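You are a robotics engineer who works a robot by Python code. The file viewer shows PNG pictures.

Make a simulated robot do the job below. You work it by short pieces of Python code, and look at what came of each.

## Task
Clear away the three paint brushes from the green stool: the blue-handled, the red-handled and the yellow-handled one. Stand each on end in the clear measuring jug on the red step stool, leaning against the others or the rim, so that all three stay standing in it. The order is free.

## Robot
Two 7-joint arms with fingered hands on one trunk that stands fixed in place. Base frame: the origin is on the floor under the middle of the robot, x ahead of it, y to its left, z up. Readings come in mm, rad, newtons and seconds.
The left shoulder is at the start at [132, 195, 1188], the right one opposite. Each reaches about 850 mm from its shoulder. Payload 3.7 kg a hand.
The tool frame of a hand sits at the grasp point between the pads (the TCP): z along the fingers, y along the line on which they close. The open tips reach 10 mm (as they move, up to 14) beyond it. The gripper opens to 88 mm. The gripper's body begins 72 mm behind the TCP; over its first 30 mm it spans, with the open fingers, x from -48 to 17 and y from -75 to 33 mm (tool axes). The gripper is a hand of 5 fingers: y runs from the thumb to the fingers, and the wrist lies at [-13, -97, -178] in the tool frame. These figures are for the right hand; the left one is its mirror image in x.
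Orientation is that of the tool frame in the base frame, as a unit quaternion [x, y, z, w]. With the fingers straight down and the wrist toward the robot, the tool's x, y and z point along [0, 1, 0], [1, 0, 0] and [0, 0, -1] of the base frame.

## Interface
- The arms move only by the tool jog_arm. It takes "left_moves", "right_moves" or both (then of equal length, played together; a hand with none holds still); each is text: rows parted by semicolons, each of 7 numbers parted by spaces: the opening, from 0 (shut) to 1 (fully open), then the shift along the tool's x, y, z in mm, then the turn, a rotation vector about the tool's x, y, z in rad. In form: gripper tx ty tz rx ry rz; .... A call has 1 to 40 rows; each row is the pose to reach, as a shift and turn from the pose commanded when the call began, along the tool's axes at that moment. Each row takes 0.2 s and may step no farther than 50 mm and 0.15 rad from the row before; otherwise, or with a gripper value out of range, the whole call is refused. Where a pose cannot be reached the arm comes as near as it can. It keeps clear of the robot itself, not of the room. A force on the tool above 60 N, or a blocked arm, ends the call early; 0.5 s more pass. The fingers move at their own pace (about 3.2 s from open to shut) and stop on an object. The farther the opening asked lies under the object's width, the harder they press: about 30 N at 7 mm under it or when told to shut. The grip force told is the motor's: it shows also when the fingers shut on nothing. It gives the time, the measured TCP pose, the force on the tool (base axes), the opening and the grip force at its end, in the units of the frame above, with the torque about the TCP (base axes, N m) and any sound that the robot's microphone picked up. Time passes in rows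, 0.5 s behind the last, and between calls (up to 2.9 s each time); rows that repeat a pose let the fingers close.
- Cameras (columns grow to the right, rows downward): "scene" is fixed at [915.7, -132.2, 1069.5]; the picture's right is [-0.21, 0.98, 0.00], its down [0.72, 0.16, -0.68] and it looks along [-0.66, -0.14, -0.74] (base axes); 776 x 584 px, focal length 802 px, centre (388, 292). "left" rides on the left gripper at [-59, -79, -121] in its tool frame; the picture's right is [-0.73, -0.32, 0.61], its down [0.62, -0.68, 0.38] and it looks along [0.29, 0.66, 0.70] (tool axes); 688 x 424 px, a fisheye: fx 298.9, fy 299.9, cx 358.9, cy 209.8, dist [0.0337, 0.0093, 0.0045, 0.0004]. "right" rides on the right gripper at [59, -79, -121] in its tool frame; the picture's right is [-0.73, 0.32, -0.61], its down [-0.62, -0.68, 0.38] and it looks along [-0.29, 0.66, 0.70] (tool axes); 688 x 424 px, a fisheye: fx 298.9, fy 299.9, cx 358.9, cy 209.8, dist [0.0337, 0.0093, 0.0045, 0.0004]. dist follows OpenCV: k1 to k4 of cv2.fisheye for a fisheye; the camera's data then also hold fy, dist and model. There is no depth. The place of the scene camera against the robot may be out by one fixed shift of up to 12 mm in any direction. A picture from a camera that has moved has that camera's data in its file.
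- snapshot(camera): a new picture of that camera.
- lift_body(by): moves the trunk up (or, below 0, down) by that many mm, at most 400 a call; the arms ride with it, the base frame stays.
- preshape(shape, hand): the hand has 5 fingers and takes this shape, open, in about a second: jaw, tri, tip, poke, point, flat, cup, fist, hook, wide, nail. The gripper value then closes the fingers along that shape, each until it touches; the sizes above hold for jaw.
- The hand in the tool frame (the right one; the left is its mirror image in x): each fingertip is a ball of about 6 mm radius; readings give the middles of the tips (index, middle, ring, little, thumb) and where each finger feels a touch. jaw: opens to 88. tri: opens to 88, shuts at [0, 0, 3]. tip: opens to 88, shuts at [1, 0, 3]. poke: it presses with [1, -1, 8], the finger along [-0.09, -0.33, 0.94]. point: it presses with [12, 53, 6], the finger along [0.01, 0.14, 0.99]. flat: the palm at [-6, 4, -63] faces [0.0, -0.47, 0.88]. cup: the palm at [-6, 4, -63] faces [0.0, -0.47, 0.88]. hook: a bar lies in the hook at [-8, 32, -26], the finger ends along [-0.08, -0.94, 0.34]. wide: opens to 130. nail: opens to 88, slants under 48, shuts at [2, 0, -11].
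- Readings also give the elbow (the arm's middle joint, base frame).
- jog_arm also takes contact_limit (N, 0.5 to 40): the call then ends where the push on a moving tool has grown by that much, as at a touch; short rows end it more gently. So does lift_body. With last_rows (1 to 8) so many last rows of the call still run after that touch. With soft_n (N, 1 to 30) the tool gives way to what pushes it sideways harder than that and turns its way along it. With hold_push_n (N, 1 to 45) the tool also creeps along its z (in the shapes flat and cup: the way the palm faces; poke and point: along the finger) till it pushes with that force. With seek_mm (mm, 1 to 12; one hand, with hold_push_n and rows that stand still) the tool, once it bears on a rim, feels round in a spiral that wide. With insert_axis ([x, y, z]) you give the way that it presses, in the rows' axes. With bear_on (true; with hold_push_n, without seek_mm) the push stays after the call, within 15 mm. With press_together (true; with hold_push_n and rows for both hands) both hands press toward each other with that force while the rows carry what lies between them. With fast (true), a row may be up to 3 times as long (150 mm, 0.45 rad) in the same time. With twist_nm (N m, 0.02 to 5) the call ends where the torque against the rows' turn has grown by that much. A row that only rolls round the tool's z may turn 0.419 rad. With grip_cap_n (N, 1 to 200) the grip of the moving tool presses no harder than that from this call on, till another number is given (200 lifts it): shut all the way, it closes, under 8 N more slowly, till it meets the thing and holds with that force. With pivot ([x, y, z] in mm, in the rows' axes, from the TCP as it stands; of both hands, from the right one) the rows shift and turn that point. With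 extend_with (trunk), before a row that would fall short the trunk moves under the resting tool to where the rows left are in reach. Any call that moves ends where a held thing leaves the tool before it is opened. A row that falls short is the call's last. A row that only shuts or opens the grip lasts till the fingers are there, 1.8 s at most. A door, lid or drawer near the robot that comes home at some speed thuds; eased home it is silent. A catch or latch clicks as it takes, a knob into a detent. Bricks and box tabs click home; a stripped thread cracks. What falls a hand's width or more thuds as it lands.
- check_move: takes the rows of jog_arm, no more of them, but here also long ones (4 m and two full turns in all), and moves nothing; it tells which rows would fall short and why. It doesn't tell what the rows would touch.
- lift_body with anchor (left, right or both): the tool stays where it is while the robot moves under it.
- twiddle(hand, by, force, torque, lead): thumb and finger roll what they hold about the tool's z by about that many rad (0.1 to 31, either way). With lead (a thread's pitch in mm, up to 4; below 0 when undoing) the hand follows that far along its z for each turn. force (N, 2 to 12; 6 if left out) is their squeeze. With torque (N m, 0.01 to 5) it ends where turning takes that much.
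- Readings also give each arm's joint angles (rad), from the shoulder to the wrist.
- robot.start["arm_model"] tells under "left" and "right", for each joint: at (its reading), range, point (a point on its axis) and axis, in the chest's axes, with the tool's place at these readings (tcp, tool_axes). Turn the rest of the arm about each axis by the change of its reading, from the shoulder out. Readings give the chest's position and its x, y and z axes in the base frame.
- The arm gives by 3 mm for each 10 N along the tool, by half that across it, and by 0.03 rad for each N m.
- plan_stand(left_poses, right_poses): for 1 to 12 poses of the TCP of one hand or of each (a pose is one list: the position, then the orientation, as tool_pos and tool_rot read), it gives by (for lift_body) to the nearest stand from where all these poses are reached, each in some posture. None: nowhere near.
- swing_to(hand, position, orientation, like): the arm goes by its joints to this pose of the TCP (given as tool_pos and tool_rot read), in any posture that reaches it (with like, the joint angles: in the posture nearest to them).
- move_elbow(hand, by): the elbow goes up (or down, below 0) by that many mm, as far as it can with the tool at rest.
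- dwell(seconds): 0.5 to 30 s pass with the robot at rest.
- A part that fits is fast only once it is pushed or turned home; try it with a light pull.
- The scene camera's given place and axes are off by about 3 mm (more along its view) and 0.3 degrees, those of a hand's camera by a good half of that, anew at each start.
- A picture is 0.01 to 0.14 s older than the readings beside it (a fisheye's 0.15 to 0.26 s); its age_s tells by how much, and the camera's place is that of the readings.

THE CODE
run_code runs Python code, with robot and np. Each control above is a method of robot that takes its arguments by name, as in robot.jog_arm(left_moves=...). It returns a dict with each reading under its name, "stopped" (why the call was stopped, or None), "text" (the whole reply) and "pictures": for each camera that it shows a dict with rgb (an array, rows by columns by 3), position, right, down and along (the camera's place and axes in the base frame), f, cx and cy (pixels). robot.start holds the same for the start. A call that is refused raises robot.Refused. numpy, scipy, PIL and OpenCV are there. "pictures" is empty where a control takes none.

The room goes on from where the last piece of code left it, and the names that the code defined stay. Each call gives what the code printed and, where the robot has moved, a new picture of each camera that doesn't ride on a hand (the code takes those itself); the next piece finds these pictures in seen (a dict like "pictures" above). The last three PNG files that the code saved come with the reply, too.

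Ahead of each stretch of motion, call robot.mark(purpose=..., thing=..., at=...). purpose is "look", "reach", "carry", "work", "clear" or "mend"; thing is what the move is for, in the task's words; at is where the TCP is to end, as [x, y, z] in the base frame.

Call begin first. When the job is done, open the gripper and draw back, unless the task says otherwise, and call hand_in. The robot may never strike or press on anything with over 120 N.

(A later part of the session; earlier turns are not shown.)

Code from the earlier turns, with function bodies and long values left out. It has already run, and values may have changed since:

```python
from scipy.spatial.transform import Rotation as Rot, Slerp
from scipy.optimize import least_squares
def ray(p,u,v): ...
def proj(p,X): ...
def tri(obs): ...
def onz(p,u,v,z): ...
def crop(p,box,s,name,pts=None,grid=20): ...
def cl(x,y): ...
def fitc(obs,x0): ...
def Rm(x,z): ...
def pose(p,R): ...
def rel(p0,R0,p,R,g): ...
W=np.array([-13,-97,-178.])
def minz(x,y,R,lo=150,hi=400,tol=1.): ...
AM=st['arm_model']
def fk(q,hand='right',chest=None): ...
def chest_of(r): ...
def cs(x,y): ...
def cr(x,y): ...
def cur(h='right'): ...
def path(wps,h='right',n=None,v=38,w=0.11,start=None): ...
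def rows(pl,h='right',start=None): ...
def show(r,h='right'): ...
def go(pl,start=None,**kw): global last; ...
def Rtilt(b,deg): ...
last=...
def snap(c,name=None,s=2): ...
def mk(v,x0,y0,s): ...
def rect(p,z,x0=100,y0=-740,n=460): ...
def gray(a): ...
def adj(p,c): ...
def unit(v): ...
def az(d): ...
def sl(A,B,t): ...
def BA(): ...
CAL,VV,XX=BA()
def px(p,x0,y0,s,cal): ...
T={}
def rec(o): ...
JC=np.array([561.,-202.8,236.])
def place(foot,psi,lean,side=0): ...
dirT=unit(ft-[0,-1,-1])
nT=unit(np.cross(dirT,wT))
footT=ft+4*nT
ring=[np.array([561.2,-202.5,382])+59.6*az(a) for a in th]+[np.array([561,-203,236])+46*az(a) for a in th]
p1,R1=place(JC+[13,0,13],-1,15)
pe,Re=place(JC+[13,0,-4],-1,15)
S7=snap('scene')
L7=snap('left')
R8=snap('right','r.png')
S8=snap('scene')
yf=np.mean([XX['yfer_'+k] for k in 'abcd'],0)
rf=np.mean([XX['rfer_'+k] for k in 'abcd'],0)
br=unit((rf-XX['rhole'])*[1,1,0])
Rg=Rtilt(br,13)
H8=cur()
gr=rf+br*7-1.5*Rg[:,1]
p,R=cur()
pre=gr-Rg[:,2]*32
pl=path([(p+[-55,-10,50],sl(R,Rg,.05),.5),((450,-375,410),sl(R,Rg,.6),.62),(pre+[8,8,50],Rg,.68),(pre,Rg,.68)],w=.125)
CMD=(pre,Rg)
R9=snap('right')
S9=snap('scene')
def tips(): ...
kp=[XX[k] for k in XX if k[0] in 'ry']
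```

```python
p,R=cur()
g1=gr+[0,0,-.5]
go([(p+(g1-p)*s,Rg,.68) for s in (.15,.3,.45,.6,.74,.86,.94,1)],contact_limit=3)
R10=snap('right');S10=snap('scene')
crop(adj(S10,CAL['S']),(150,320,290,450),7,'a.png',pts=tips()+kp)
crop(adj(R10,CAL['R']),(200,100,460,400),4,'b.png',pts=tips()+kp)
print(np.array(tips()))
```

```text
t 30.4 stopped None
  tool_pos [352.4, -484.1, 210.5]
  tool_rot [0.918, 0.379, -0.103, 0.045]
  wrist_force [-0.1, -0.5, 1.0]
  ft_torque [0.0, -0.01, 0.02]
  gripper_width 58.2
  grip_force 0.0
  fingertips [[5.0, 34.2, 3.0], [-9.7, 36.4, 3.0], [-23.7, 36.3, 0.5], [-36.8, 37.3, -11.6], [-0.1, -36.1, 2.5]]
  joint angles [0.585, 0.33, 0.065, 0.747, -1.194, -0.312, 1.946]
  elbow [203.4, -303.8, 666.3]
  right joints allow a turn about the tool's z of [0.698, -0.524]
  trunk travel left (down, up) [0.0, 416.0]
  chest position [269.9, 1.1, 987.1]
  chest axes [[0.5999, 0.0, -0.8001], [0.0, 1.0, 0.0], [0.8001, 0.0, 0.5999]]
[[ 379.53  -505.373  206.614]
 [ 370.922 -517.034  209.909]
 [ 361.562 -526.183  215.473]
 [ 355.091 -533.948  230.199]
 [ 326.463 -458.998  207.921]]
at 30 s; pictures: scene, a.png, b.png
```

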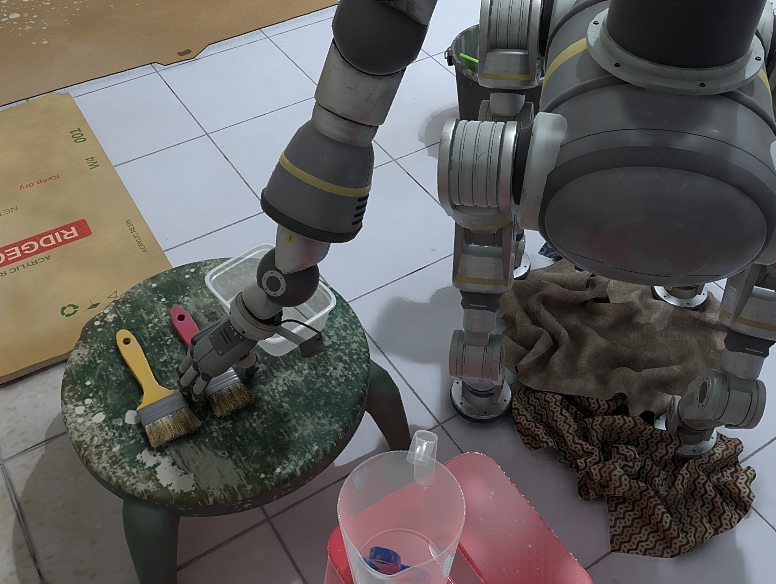

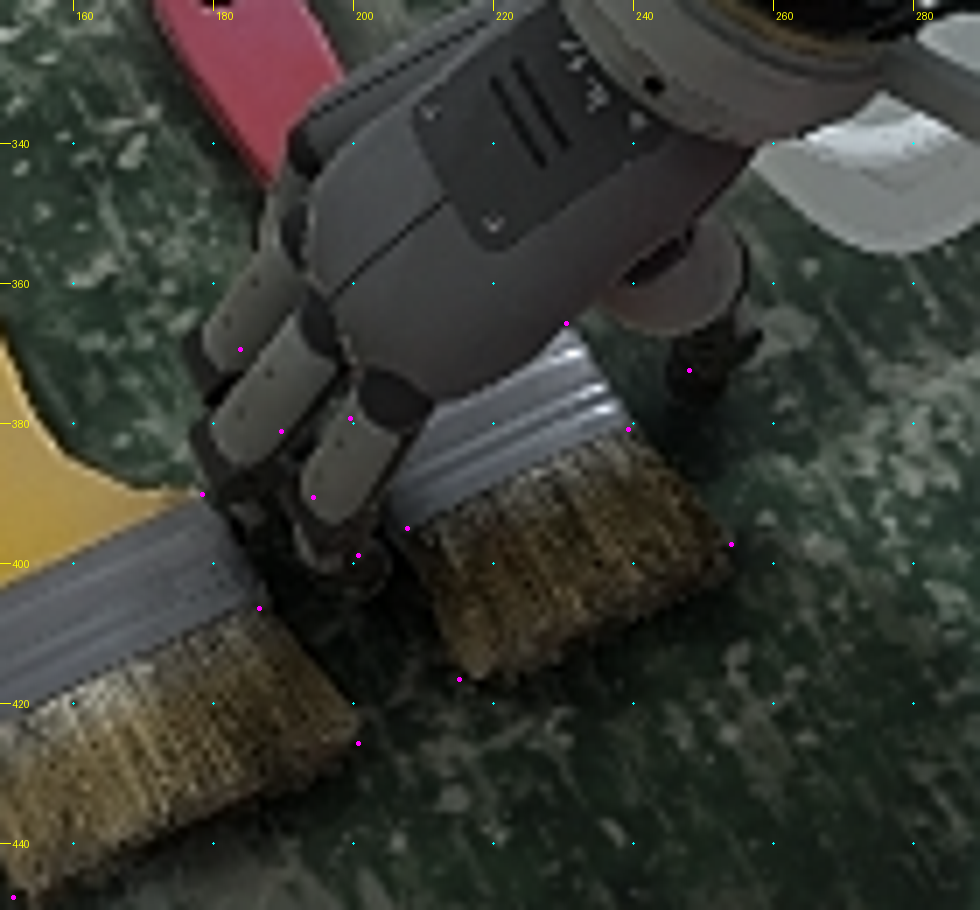

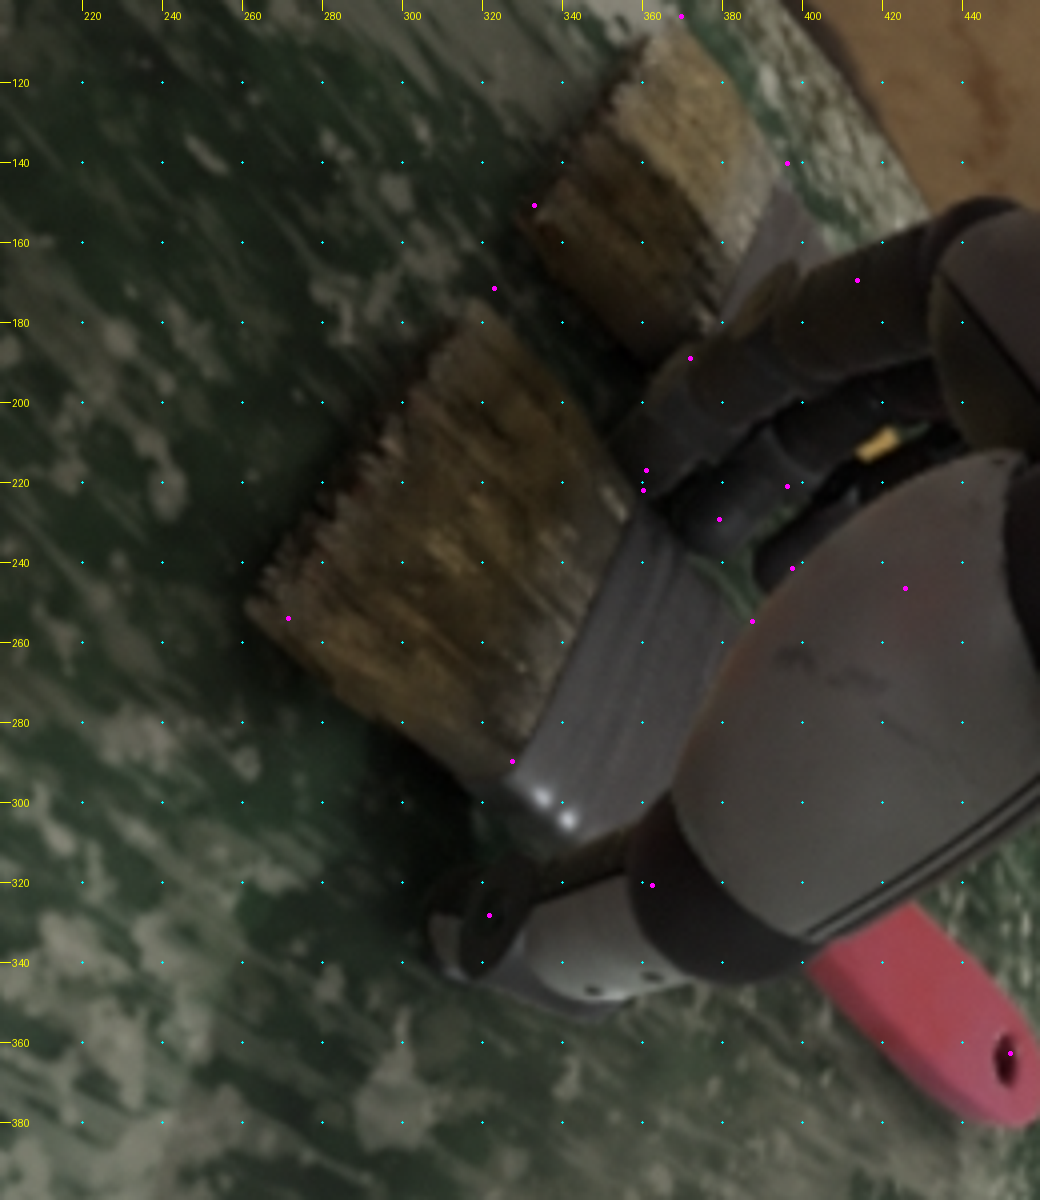

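```python
p,R=cur()
go([(p,R,.35)])
R11=snap('right','r.png')
if last['right_grip_force']>15 and last['right_gripper_width']>32:
    robot.mark(purpose='carry',thing='red-handled paint brush',at=[600,-200,410])
    p,R=cur()
    go([(p+np.array(d),R,.35) for d in [(0,0,6),(0,1,18),(2,4,36),(5,9,56),(8,14,70)]])
R12=snap('right','b.png');S12=snap('scene');crop(S12,(130,240,330,440),5,'a.png')
```

```text
t 31.7 stopped None
  tool_pos [352.3, -484.3, 211.0]
  tool_rot [0.918, 0.379, -0.104, 0.046]
  wrist_force [0.0, -0.2, 3.5]
  ft_torque [-0.01, -0.01, -0.05]
  gripper_width 37.4
  grip_force 29.8
  fingertips [[4.4, 27.8, 2.7], [-9.4, 28.2, 3.0], [-23.4, 26.3, -0.2], [-35.6, 24.0, -10.8], [0.5, -28.5, 3.7]]
  joint angles [0.583, 0.33, 0.065, 0.75, -1.189, -0.316, 1.941]
  elbow [203.4, -303.8, 666.3]
  right_touch [[7.3, 25.4, 3.9], [-9.3, 25.0, 2.9], [-21.7, 25.6, 2.4], None, [1.0, -24.9, 3.2]]
  right joints allow a turn about the tool's z of [0.698, -0.524]
  trunk travel left (down, up) [0.0, 416.0]
  chest position [269.8, 1.3, 987.2]
  chest axes [[0.6, -0.0002, -0.8], [0.0, 1.0, -0.0002], [0.8, 0.0001, 0.6]]
t 33.7 stopped None
  tool_pos [360.2, -470.4, 280.8]
  tool_rot [0.919, 0.378, -0.103, 0.046]
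  wrist_force [0.2, 0.3, -1.2]
  ft_torque [0.0, -0.01, 0.04]
  gripper_width 36.7
  grip_force 25.6
  fingertips [[6.2, 28.7, 3.1], [-9.4, 28.7, 4.4], [-23.2, 26.5, -0.2], [-34.6, 23.2, -10.4], [0.1, -28.8, 2.7]]
  joint angles [0.321, 0.419, 0.019, 1.29, -0.613, -0.559, 1.485]
  elbow [135.0, -330.4, 704.7]
  right_touch [[5.8, 25.4, 3.3], [-8.7, 26.2, 4.1], [-21.2, 26.5, 5.8], None, [0.5, -24.7, 3.3]]
  right joints allow a turn about the tool's z of [0.698, -5.934]
  trunk travel left (down, up) [0.0, 416.0]
  chest position [270.0, 1.0, 987.1]
  chest axes [[0.5998, 0.0001, -0.8001], [0.0, 1.0, 0.0001], [0.8001, 0.0, 0.5998]]
at 34 s; pictures: scene, r.png, b.png, a.png
```

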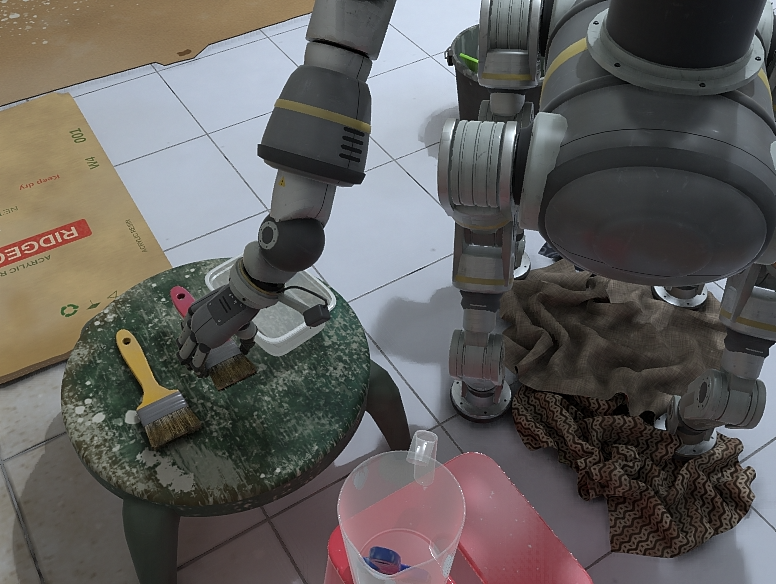

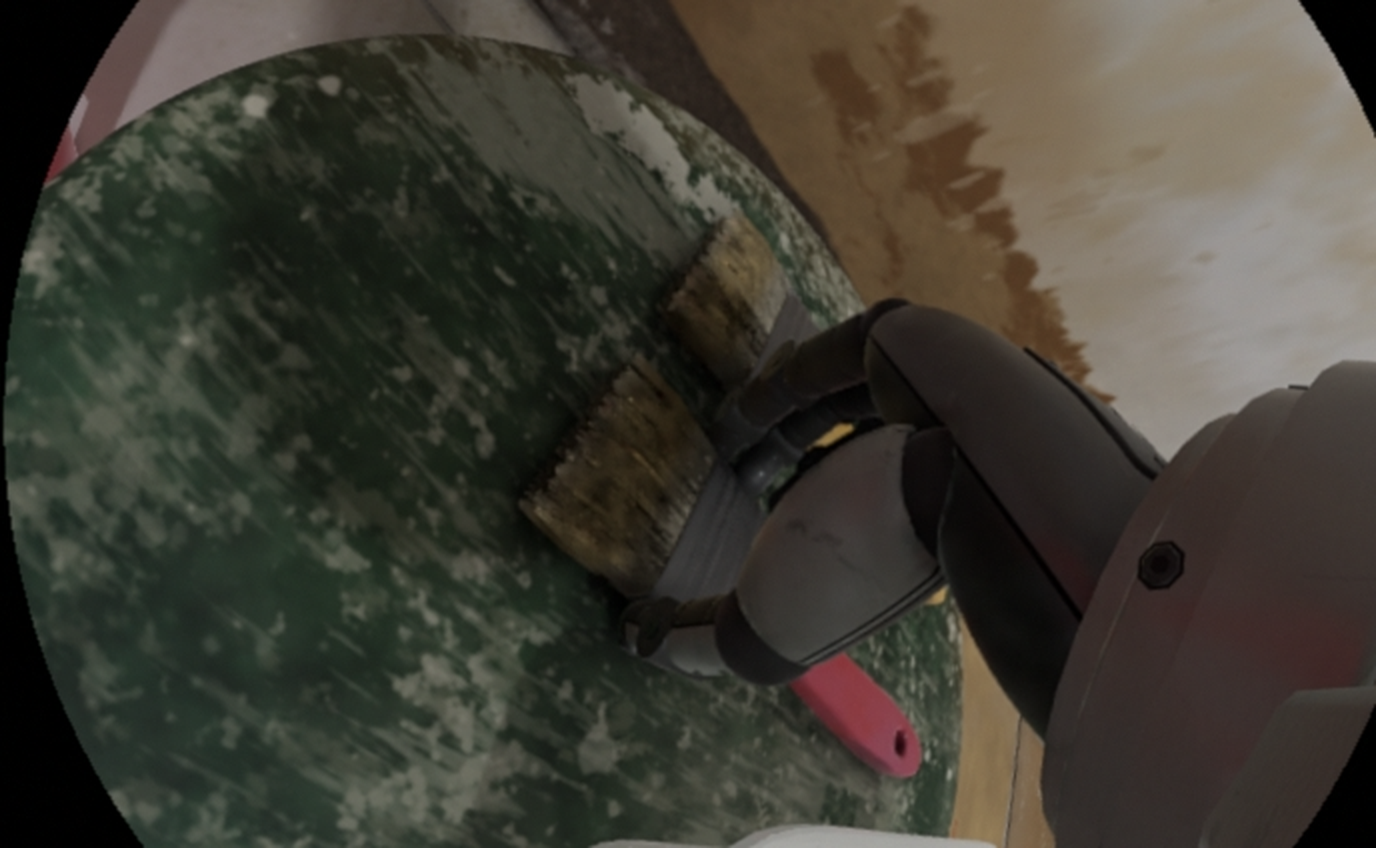

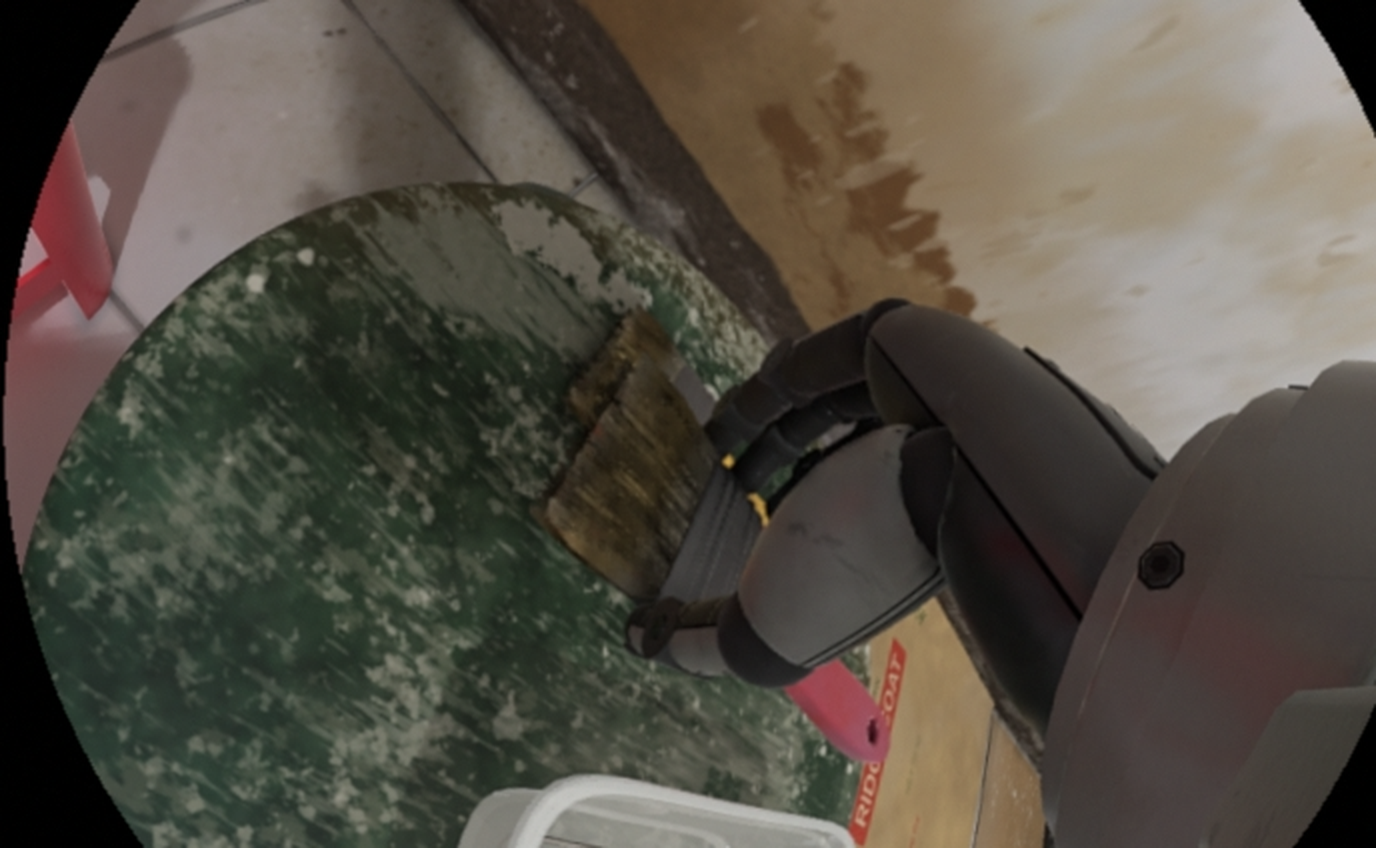

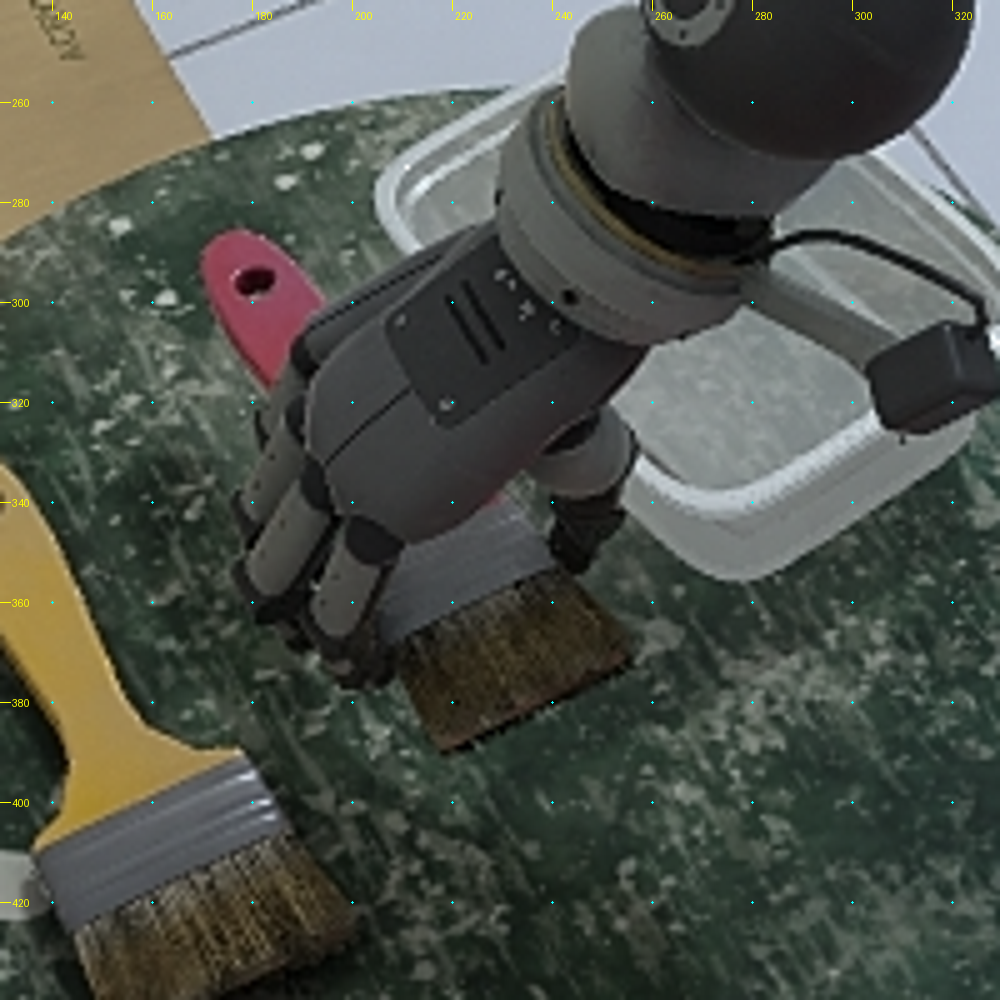

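```python
s=px(S12,130,240,5,'S');r=px(R12,0,0,2,'R');p,R=cur()
for k,o in {'hole':[s(254,280),r(874,729)],'ba':[s(443,745),r(640,357)],'bb':[s(633,650),r(540,508)]}.items():
    X,e=tri(o);T[k]=R.T@(X-p);print(k,X,e,T[k])
print(np.linalg.norm((T['ba']+T['bb'])/2-T['hole']),np.linalg.norm((XX['rbr_a']+XX['rbr_b'])/2-XX['rhole']),np.linalg.norm(XX['rend']-XX['rhole']))
s=px(S8,280,380,4,'S');r=px(R8,0,0,2,'R');p,R=H8
print('blue hole',tri([s(425,700),r(706,565)]))
def ontool(o,x):
    a,d=ray(*o);a=R.T@(a-p);d=R.T@d;return (a+d*(x-a[0])/d[0]).round(1)
for nm,q,x in [('lMCP',(572,378),-39),('lPIP',(601,530),-39),('lDIP',(592,618),-38),('lTip',(578,680),-36),('rPIP',(660,565),-24),('rDIP',(620,685),-23),('mPIP',(680,585),-9),('palm1',(420,320),-44),('palm2',(290,170),-40),('tIP',(297,578),0),('tMCP',(310,435),0)]:
    print(nm,ontool(s(*q),x))
L9=snap('left');crop(adj(L9,CAL['L']),(400,0,560,110),7,'b.png',pts=ring);crop(adj(S12,CAL['S']),(320,420,490,584),6,'a.png',pts=ring)
```

```text
hole [ 263.1 -569.6  266.4] [0.2, 0.2] [-132.039    1.971   45.146]
ba [ 407.1 -458.6  281. ] [0.1, 0.1] [40.545 24.646 -9.358]
bb [ 371.3 -422.3  282.1] [0.5, 0.5] [ 40.359 -26.329 -10.793]
181.13656450313943 180.4860540123034 25.22362671691166
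blue hole (array([ 625.9, -203.8,  413. ]), [1.2, 1.2])
lMCP [-39.   19.2 -68.7]
lPIP [-39.   30.1 -39.6]
lDIP [-38.   31.1 -22. ]
lTip [-36.   30.4  -9.2]
rPIP [-24.   44.  -33.5]
rDIP [-23.   39.7  -8. ]
mPIP [ -9.   49.8 -28.7]
palm1 [-44.  -13.8 -75. ]
palm2 [ -40.   -46.  -100.5]
tIP [  0.  -31.7 -14.7]
tMCP [  0.  -34.3 -44.9]
at 34 s; pictures: b.png, a.png
```

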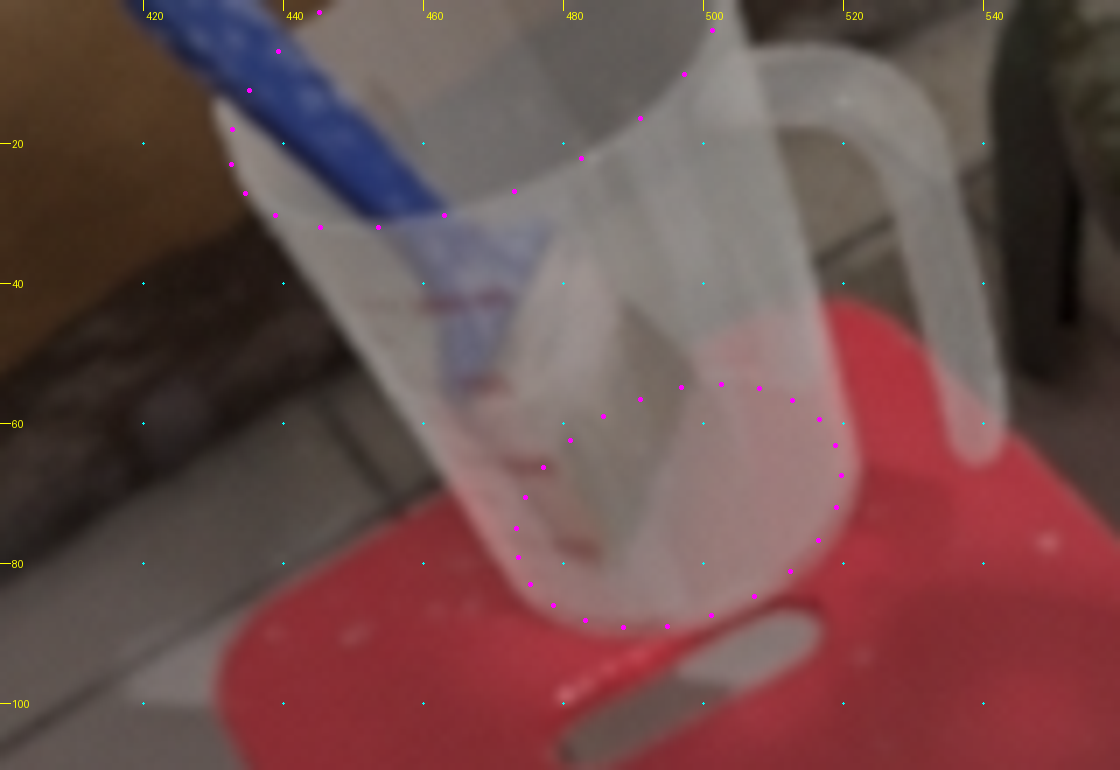

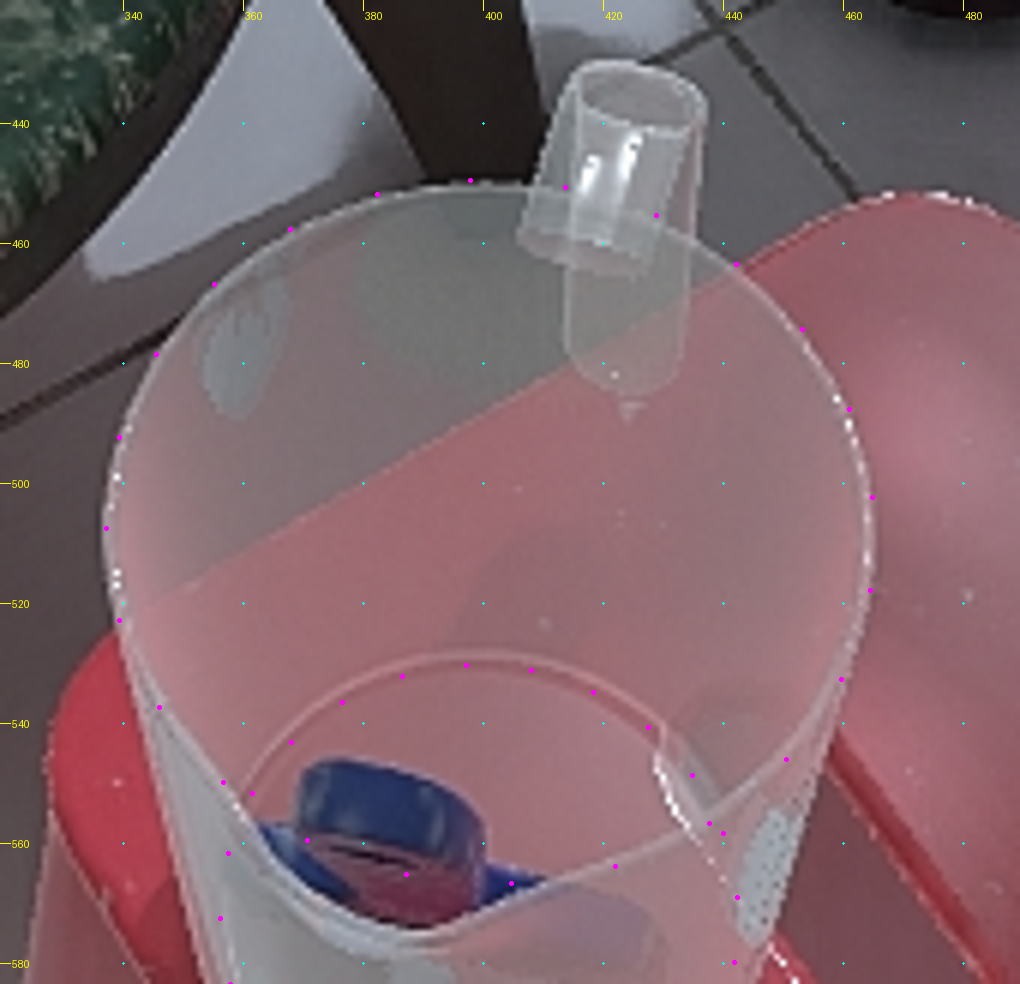

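```python
def handpts(tipy):
    e=tipy-27
    ch=[[(-36,28+e,-10,6),(-38,31+.8*e,-22,7),(-39,30+.5*e,-40,8),(-39,19,-69,8),(-39,-14,-80,10),(-37,-46,-102,11)],
        [(-23,27+e,0,6),(-23,40+.75*e,-8,7),(-24,44+.45*e,-33,8),(-24,26,-66,8)],
        [(-9,27+e,3,6),(-9,42+.7*e,-4,7),(-9,50+.4*e,-29,8),(-9,30,-64,8)],
        [(5,27+e,3,6),(6,38+.7*e,-8,7),(7,42+.4*e,-30,8)],
        [(0,-27-e,3,7),(0,-32-.8*e,-15,8),(0,-34-.4*e,-45,11),(0,-25,-80,15)],
        [(-13,-60,-128,38),(-13,-97,-178,42)]]
    out=[]
    for c in ch:
        c=np.array(c,float)
        for a,b in zip(c[:-1],c[1:]): out+= [a+(b-a)*t for t in np.linspace(0,1,6)]
    return np.array(out)
def jugd(X):
    r=np.hypot(X[:,0]-JC[0],X[:,1]-JC[1]);a=np.array([47.,236]);b=np.array([58.5,382.]);q=np.stack([r,X[:,2]],1)
    t=np.clip((q-a)@(b-a)/((b-a)@(b-a)),0,1);return np.linalg.norm(q-a-t[:,None]*(b-a),axis=1)-1
def clear(p,R,tipy):
    H=handpts(tipy);d=jugd(H[:,:3]@R.T+p)-H[:,3];i=d.argmin();return round(d[i],1),H[i,:3].round()
def setbrush():
    global dirT,nT,footT
    bm=(T['ba']+T['bb'])/2;dirT=unit(T['hole']-bm);nT=unit(np.cross(T['ba']-T['bb'],dirT));footT=T['hole']+25.3*dirT+4*nT
    print(footT,dirT,nT)
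setbrush()
for psi in (0,10):
 for fx,lean in ((-6,17),(-12,19),(-18,21),(-25,23)):
  for fy in (0,-6):
    p,R=place(JC+[fx,fy,2],psi,lean);print(psi,fx,fy,lean,p.round(),clear(p,R,28),clear(p,R,37))
```

```text
[-154.914    2.252   56.667] [-0.952  0.016  0.305] [ 0.304 -0.028  0.952]
0 -6 0 17 [ 597. -203.  398.] (np.float64(5.4), array([-9., 43., -4.])) (np.float64(1.4), array([-23.,  48.,  -8.]))
0 -6 -6 17 [ 597. -209.  398.] (np.float64(2.1), array([-23.,  41.,  -8.])) (np.float64(-4.2), array([-23.,  48.,  -8.]))
0 -12 0 19 [ 596. -203.  396.] (np.float64(4.7), array([-9., 43., -4.])) (np.float64(1.6), array([-9., 49., -4.]))
0 -12 -6 19 [ 596. -209.  396.] (np.float64(1.7), array([-9., 43., -4.])) (np.float64(-4.1), array([-23.,  48.,  -8.]))
0 -18 0 21 [ 596. -203.  394.] (np.float64(4.0), array([-9., 43., -4.])) (np.float64(0.5), array([-9., 49., -4.]))
0 -18 -6 21 [ 596. -209.  394.] (np.float64(0.6), array([-9., 43., -4.])) (np.float64(-4.0), array([-23.,  48.,  -8.]))
0 -25 0 23 [ 594. -203.  392.] (np.float64(3.8), array([-9., 43., -4.])) (np.float64(-0.4), array([-9., 49., -4.]))
0 -25 -6 23 [ 594. -209.  392.] (np.float64(-0.3), array([-9., 43., -4.])) (np.float64(-3.6), array([-23.,  48.,  -8.]))
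10 -6 0 17 [ 596. -196.  398.] (np.float64(5.9), array([-9., 43., -4.])) (np.float64(2.4), array([-23.,  48.,  -8.]))
10 -6 -6 17 [ 596. -202.  398.] (np.float64(3.3), array([-9., 43., -4.])) (np.float64(-2.9), array([-23.,  48.,  -8.]))
10 -12 0 19 [ 596. -195.  396.] (np.float64(6.0), array([-9., 43., -4.])) (np.float64(2.4), array([-9., 49., -4.]))
10 -12 -6 19 [ 596. -201.  396.] (np.float64(2.9), array([-9., 43., -4.])) (np.float64(-1.8), array([-23.,  48.,  -8.]))
10 -18 0 21 [ 595. -194.  394.] (np.float64(6.1), array([  0., -28.,   3.])) (np.float64(2.0), array([-9., 49., -4.]))
10 -18 -6 21 [ 595. -200.  394.] (np.float64(2.5), array([-9., 43., -4.])) (np.float64(-0.7), array([-23.,  48.,  -8.]))
10 -25 0 23 [ 593. -193.  392.] (np.float64(4.9), array([  0., -28.,   3.])) (np.float64(1.1), array([  0., -37.,   3.]))
10 -25 -6 23 [ 593. -199.  392.] (np.float64(2.9), array([-9., 43., -4.])) (np.float64(-1.1), array([-9., 49., -4.]))
at 34 s; pictures: none, as the robot has not moved
```

```python
p,R=cur()
pa,Ra=place(JC+[-12,-3,168],6,20);pe,Re=place(JC+[-8,2,6],3,18)
pl=path([(p+[25,30,85],sl(R,Ra,.12),.35),((480,-350,500),sl(R,Ra,.6),.35),(pa+[-40,-50,4],sl(R,Ra,.92),.35),(pa,Ra,.35)],v=33)
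c=robot.check_move(right_moves=rows(pl+[((pa+pe)/2,Re,.35),(pe,Re,.35)]))['text'];print(c,pa,pe)
for p,R,g in pl: print('   ',p.round(),'foot',(p+R@footT).round(),'cam',(p+R@[59,-79,-121]).round(),'wrist',(p+R@W).round())
```

```text
right hand would fall short: row 19 (row 19: the arm would meet the robot's body; short by 44.0 mm and 0.0 rad; the last pose is in reach with the trunk moved by 50.0 mm; with extend_with the robot looks for a place from which the rows are in reach)
right fingertips at the last pose, as now bent (base frame): [[605.0, -227.0, 405.0], [597.0, -228.0, 392.0], [585.0, -225.0, 383.0], [570.0, -222.0, 379.0], [600.0, -171.0, 400.0]] [ 598.778 -200.688  561.196] [ 597.468 -198.589  400.847]
    [ 363. -467.  293.] foot [ 247. -582.  270.] cam [ 366. -352.  398.] wrist [ 311. -379.  469.]
    [ 369. -459.  317.] foot [ 252. -572.  288.] cam [ 371. -346.  424.] wrist [ 313. -373.  492.]
    [ 378. -449.  346.] foot [ 259. -558.  310.] cam [ 378. -338.  455.] wrist [ 316. -365.  520.]
    [ 388. -437.  372.] foot [ 269. -542.  327.] cam [ 386. -329.  485.] wrist [ 320. -355.  545.]
    [ 401. -424.  398.] foot [ 281. -521.  338.] cam [ 395. -320.  514.] wrist [ 322. -345.  568.]
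    [ 416. -411.  422.] foot [ 297. -498.  349.] cam [ 405. -310.  541.] wrist [ 327. -334.  588.]
    [ 433. -396.  445.] foot [ 316. -474.  359.] cam [ 416. -300.  567.] wrist [ 334. -321.  606.]
    [ 450. -380.  467.] foot [ 338. -448.  368.] cam [ 428. -287.  591.] wrist [ 342. -306.  622.]
    [ 468. -363.  487.] foot [ 361. -422.  376.] cam [ 440. -274.  613.] wrist [ 350. -289.  635.]
    [ 485. -345.  505.] foot [ 385. -394.  384.] cam [ 451. -259.  632.] wrist [ 359. -271.  647.]
    [ 502. -324.  525.] foot [ 409. -365.  394.] cam [ 462. -242.  651.] wrist [ 369. -249.  659.]
    [ 519. -302.  543.] foot [ 435. -334.  405.] cam [ 473. -222.  669.] wrist [ 380. -226.  670.]
    [ 537. -279.  558.] foot [ 462. -303.  413.] cam [ 485. -201.  683.] wrist [ 392. -200.  677.]
    [ 555. -255.  565.] foot [ 491. -271.  414.] cam [ 498. -179.  689.] wrist [ 405. -174.  675.]
    [ 575. -231.  565.] foot [ 517. -241.  411.] cam [ 513. -156.  687.] wrist [ 422. -148.  670.]
    [ 591. -211.  563.] foot [ 538. -218.  407.] cam [ 527. -137.  685.] wrist [ 436. -126.  664.]
    [ 599. -201.  561.] foot [ 549. -206.  404.] cam [ 534. -127.  682.] wrist [ 443. -115.  660.]
at 34 s; pictures: scene
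```

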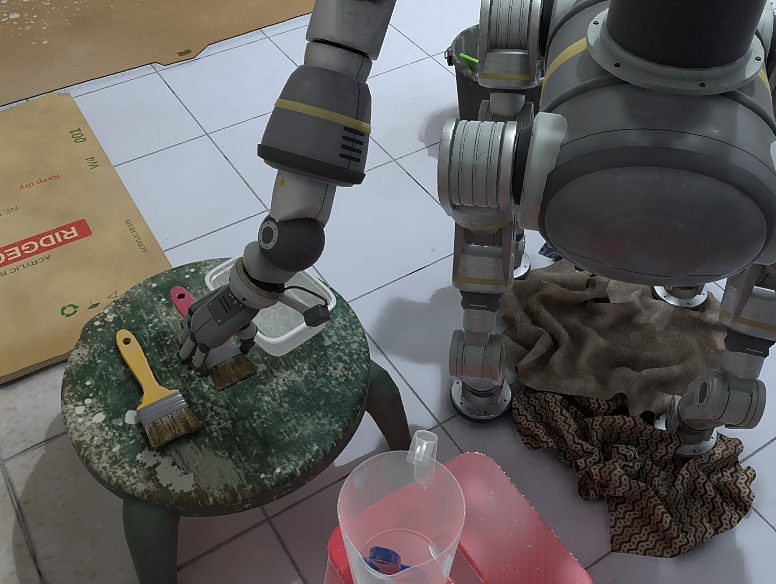

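```python
p,R=cur()
for psi in (3,10,20,30,45):
    pa,Ra=place(JC-12*az(psi)+[0,-3,168],psi+3,20);pe,Re=place(JC-8*az(psi)+[0,2,6],psi,18)
    pl=path([(p+[25,30,85],sl(R,Ra,.12),.35),((480,-350,500),sl(R,Ra,.6),.35),(pa+[-40,-50,4],sl(R,Ra,.92),.35),(pa,Ra,.35)],v=33)
    pl2=path([(pe,Re,.35)],start=(pa,Ra),v=20)
    c=robot.check_move(right_moves=rows(pl+pl2))['text'].split('\n')[0];print(psi,len(pl),len(pl2),c,pe,pe+Re@W)
```

```text
3 17 11 right hand would fall short: row 26, 27, 28 (row 26: the arm would meet the robot's body; short by 18.0 mm and 0.0 rad; the last pose is in reach with the trunk moved by 50.0 mm; with extend_with the robot looks for a place from which the rows are in reach) [ 597.479 -199.007  400.847] [ 443.424 -105.797  494.873]
10 17 11 right hand would fall short: row 26, 27, 28 (row 26: the arm would meet the robot's body; short by 7.0 mm and 0.0 rad; the last pose is in reach with the trunk moved by 100.0 mm; with extend_with the robot looks for a place from which the rows are in reach) [ 596.989 -194.575  400.847] [ 432.723 -120.834  494.873]
20 17 11 right hand would fall short: row 27, 28 (row 27: the arm would meet the robot's body; short by 7.0 mm and 0.0 rad; the last pose is in reach with the trunk moved by 100.0 mm; with extend_with the robot looks for a place from which the rows are in reach) [ 595.361 -188.42   400.847] [ 420.786 -144.324  494.873]
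30 18 11 right hand would fall short: row 29 (row 29: the arm would meet the robot's body; short by 6.0 mm and 0.0 rad; the last pose is in reach with the trunk moved by 100.0 mm; with extend_with the robot looks for a place from which the rows are in reach) [ 592.69  -182.642  400.847] [ 413.109 -169.53   494.873]
45 18 11 right hand would fall short: row 29 (row 29: the arm would meet the robot's body; short by 3.0 mm and 0.0 rad; the last pose is in reach with the trunk moved by 100.0 mm; with extend_with the robot looks for a place from which the rows are in reach) [ 586.91  -175.058  400.847] [ 410.055 -208.873  494.873]
at 34 s; pictures: scene
```

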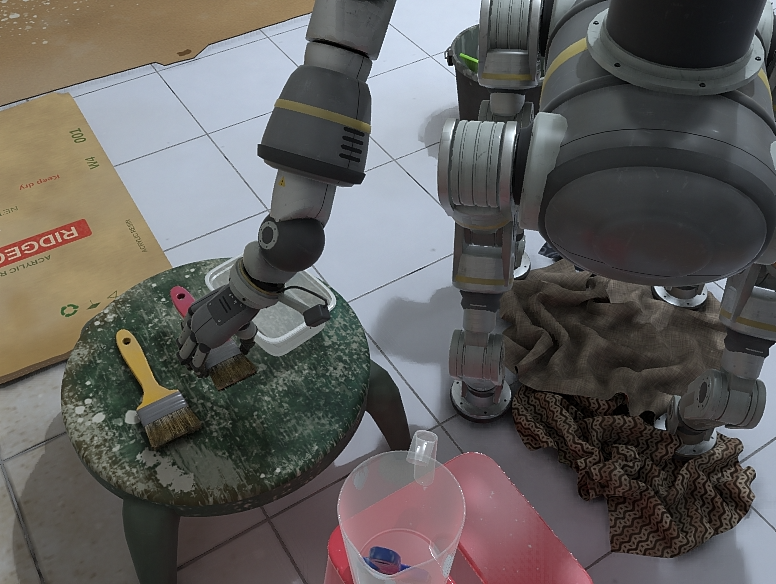

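```python
robot.mark(purpose='carry',thing='red-handled paint brush',at=[597,-199,401])
last=robot.lift_body(by=80);show(last)
p,R=cur()
for psi in (10,3):
    pa,Ra=place(JC-12*az(psi)+[0,-3,168],psi+3,20);pe,Re=place(JC-8*az(psi)+[0,2,2],psi,18)
    pl=path([((465,-365,480),sl(R,Ra,.5),.35),(pa+[-40,-50,4],sl(R,Ra,.92),.35),(pa,Ra,.35)],v=33)
    pl2=path([(pe,Re,.35)],start=(pa,Ra),v=20)
    c=robot.check_move(right_moves=rows(pl+pl2))['text'].split('\n')[0];print(psi,len(pl),len(pl2),c,pe,pe+Re@W)
print([(a+B@footT).round() for a,B,g in pl])
R13=snap('right','r.png')
```

```text
t 35.2 stopped None
  tool_pos [360.5, -470.7, 360.8]
  tool_rot [0.918, 0.38, -0.103, 0.045]
  wrist_force [-0.3, 0.5, 0.4]
  ft_torque [0.04, 0.0, -0.01]
  gripper_width 36.7
  grip_force 25.5
  fingertips [[6.2, 28.7, 3.1], [-9.4, 28.7, 4.4], [-22.2, 25.8, 0.1], [-34.6, 23.2, -10.4], [0.1, -28.8, 2.7]]
  joint angles [0.251, 0.147, 0.403, 1.265, -0.449, -0.447, 0.836]
  elbow [119.1, -253.4, 742.9]
  right_touch [[6.1, 25.3, 3.5], [-8.4, 24.8, 3.1], [-21.5, 25.0, 5.3], None, [0.0, -25.0, 3.1]]
  trunk travel left (down, up) [-80.0, 336.0]
  chest position [224.7, -0.6, 1062.6]
  chest axes [[0.7627, 0.0, -0.6468], [0.0, 1.0, 0.0001], [0.6468, -0.0001, 0.7627]]
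10 15 11 right hand would fall short: row 24, 25, 26 (row 24: joint 7 at its end (1 is at the shoulder); short by 17.0 mm and 0.017 rad; another posture of the arm reaches the last pose; with extend_with the robot looks for a place from which the rows are in reach) [ 596.989 -194.575  396.847] [ 432.723 -120.834  490.873]
3 16 11 right hand would fall short: row 24, 25, 26, 27 (row 24: joint 7 at its end (1 is at the shoulder); short by 4.0 mm and 0.0 rad; another posture of the arm reaches the last pose; with extend_with the robot looks for a place from which the rows are in reach) [ 597.479 -199.007  396.847] [ 443.424 -105.797  490.873]
[array([ 251., -580.,  343.]), array([ 261., -563.,  347.]), array([ 275., -541.,  353.]), array([ 291., -517.,  358.]), array([ 308., -492.,  363.]), array([ 327., -467.,  368.]), array([ 347., -440.,  373.]), array([ 368., -413.,  379.]), array([ 391., -385.,  389.]), array([ 415., -357.,  399.]), array([ 440., -327.,  409.]), array([ 467., -297.,  414.]), array([ 495., -267.,  413.]), array([ 519., -240.,  410.]), array([ 539., -218.,  407.]), array([ 549., -206.,  404.])]
at 35 s; pictures: scene, r.png
```

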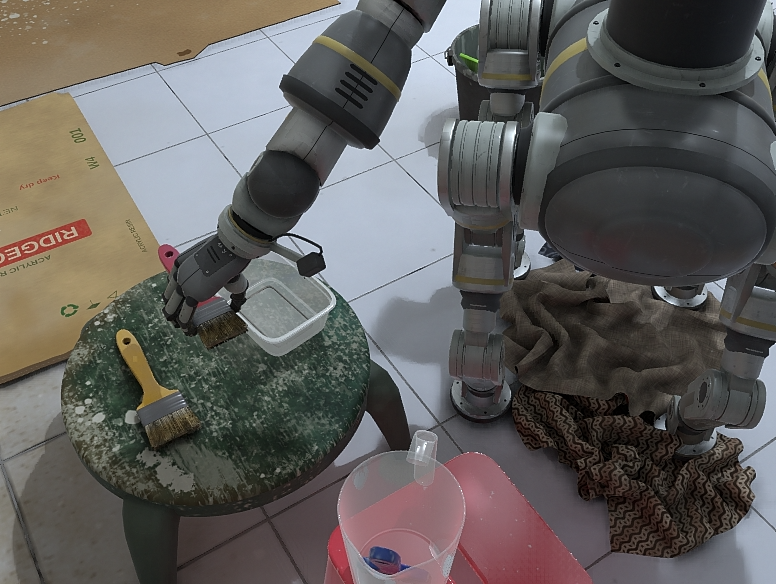

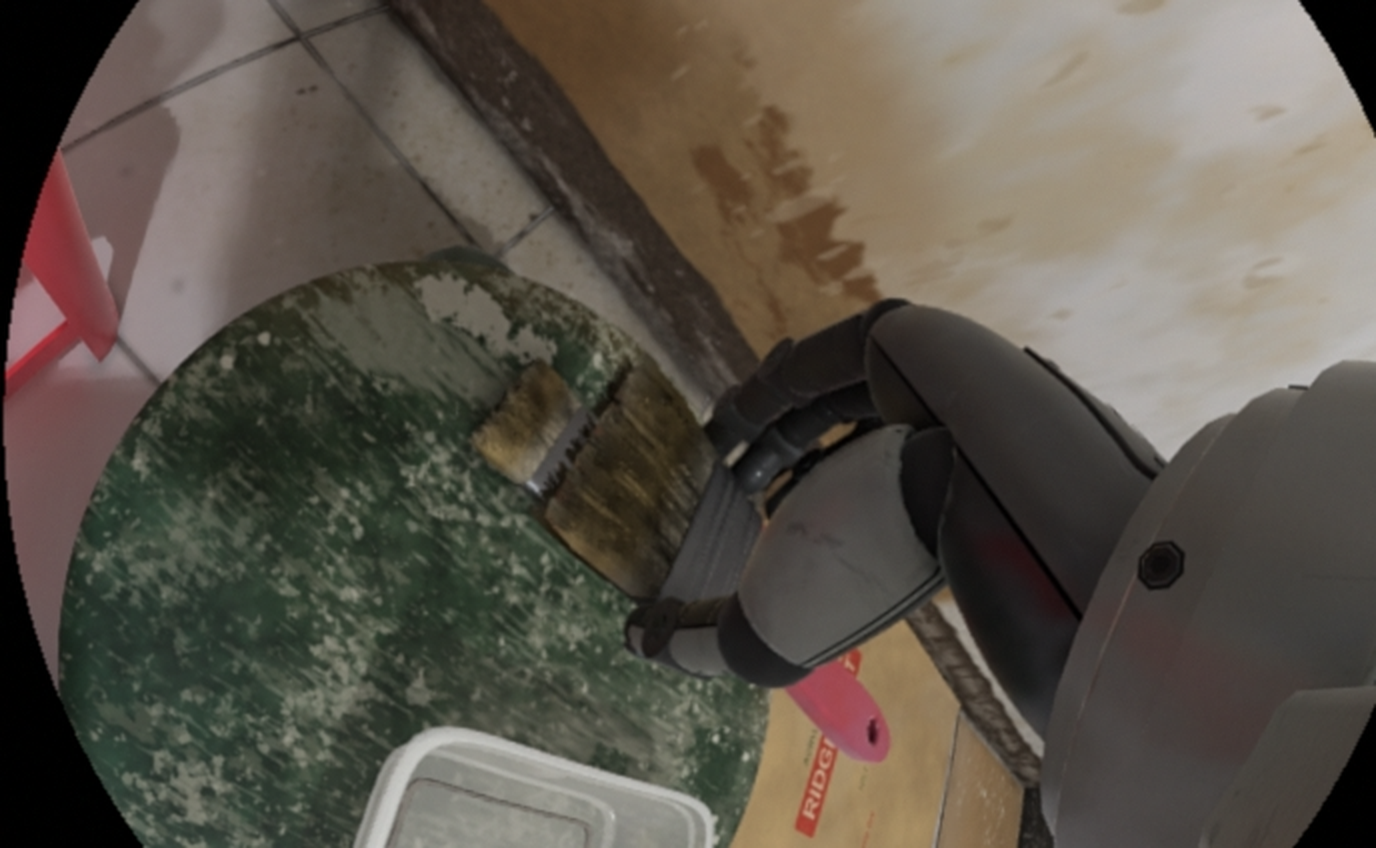

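```python
RNG=np.array(AM['right']['range'])
def ik(p,R,q0,ch,wq=1.):
    q0=np.array(q0,float)
    def f(q):
        t,Rt,_=fk(q,chest=ch);return np.r_[t-p,200*Rot.from_matrix(Rt@R.T).as_rotvec(),wq*(q-q0)]
    r=least_squares(f,np.clip(q0,RNG[:,0]+.01,RNG[:,1]-.01),bounds=(RNG[:,0],RNG[:,1]));return r.x,np.linalg.norm(r.fun[:6])
ch=chest_of(last);q0=np.array(last['right_joint angles'])
pa,Ra=place(JC-12*az(3)+[0,-3,168],6,20);pe,Re=place(JC-8*az(3)+[0,2,2],3,18)
for seed in ([.6,.2,.4,1.8,.5,.3,0],[.6,.5,.7,1.8,.5,.3,0],[.6,0,.2,1.8,.5,.3,0],[.6,.3,-.4,1.8,.5,.3,0]):
    qa,e=ik(pa,Ra,seed,ch);qe,e2=ik(pe,Re,qa,ch);print(qa,fk(qa,chest=ch)[2][3].round(),qe,fk(qe,chest=ch)[2][3].round(),round(e+e2,2))
q=q0
for a,B,g in pl+pl2:
    q,e=ik(a,B,q,ch);print(q,round(e,1))
```

```text
[ 0.315 -0.32   0.041  1.795  1.92   0.629 -0.86 ] [148. -92. 746.] [ 0.62  -0.074 -0.196  0.911  1.498  0.833  0.154] [ 242. -165.  717.] 0.06
[ 0.315 -0.312  0.033  1.795  1.922  0.638 -0.855] [148. -94. 745.] [ 0.621 -0.071 -0.201  0.911  1.503  0.836  0.154] [ 242. -166.  717.] 0.06
[ 0.315 -0.326  0.045  1.795  1.918  0.624 -0.863] [148. -90. 746.] [ 0.62  -0.075 -0.193  0.911  1.495  0.832  0.155] [ 242. -165.  717.] 0.06
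[ 0.326 -0.113 -0.14   1.795  1.99   0.837 -0.735] [ 146. -154.  732.] [ 0.637 -0.014 -0.329  0.911  1.629  0.901  0.154] [ 246. -181.  716.] 0.05
[ 0.233  0.132  0.404  1.321 -0.428 -0.462  0.843] 0.0
[ 0.209  0.109  0.407  1.408 -0.386 -0.485  0.86 ] 0.0
[ 0.189  0.073  0.415  1.505 -0.349 -0.506  0.885] 0.0
[ 0.178  0.03   0.423  1.591 -0.325 -0.521  0.914] 0.0
[ 0.174 -0.02   0.432  1.666 -0.312 -0.529  0.944] 0.0
[ 0.178 -0.077  0.44   1.733 -0.308 -0.53   0.975] 0.0
[ 0.187 -0.139  0.447  1.79  -0.312 -0.524  1.006] 0.0
[ 0.201 -0.207  0.452  1.842 -0.323 -0.513  1.037] 0.0
[ 0.216 -0.282  0.453  1.896 -0.339 -0.503  1.066] 0.0
[ 0.235 -0.363  0.453  1.944 -0.363 -0.484  1.093] 0.0
[ 0.235 -0.401  0.403  1.974 -0.47  -0.474  1.244] 0.0
[ 0.229 -0.401  0.319  1.977 -0.652 -0.476  1.5  ] 0.0
[ 0.24  -0.401  0.245  1.942 -0.862 -0.475  1.781] 0.0
[ 0.27  -0.401  0.182  1.887 -1.042 -0.502  1.99 ] 0.0
[ 0.303 -0.401  0.135  1.83  -1.177 -0.531  2.149] 0.0
[ 0.322 -0.401  0.114  1.795 -1.242 -0.547  2.229] 0.0
[ 0.329 -0.4    0.121  1.767 -1.275 -0.537  2.271] 0.0
[ 0.343 -0.39   0.131  1.71  -1.342 -0.526  2.36 ] 0.0
[ 0.362 -0.368  0.132  1.636 -1.425 -0.526  2.481] 0.0
[ 0.382 -0.339  0.123  1.557 -1.502 -0.539  2.603] 0.0
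[ 0.406 -0.306  0.107  1.474 -1.57  -0.562  2.724] 0.0
[ 0.433 -0.271  0.086  1.386 -1.629 -0.592  2.84 ] 0.0
[ 0.465 -0.238  0.062  1.291 -1.681 -0.625  2.952] 0.0
[ 0.498 -0.137 -0.074  1.21  -1.572 -0.733  3.002] 3.7
[ 0.525 -0.143 -0.055  1.151 -1.571 -0.72   3.002] 11.7
[ 0.548 -0.148 -0.038  1.104 -1.571 -0.708  3.002] 18.3
[ 0.56  -0.15  -0.029  1.08  -1.571 -0.701  3.002] 21.7
at 35 s; pictures: none, as the robot has not moved
```

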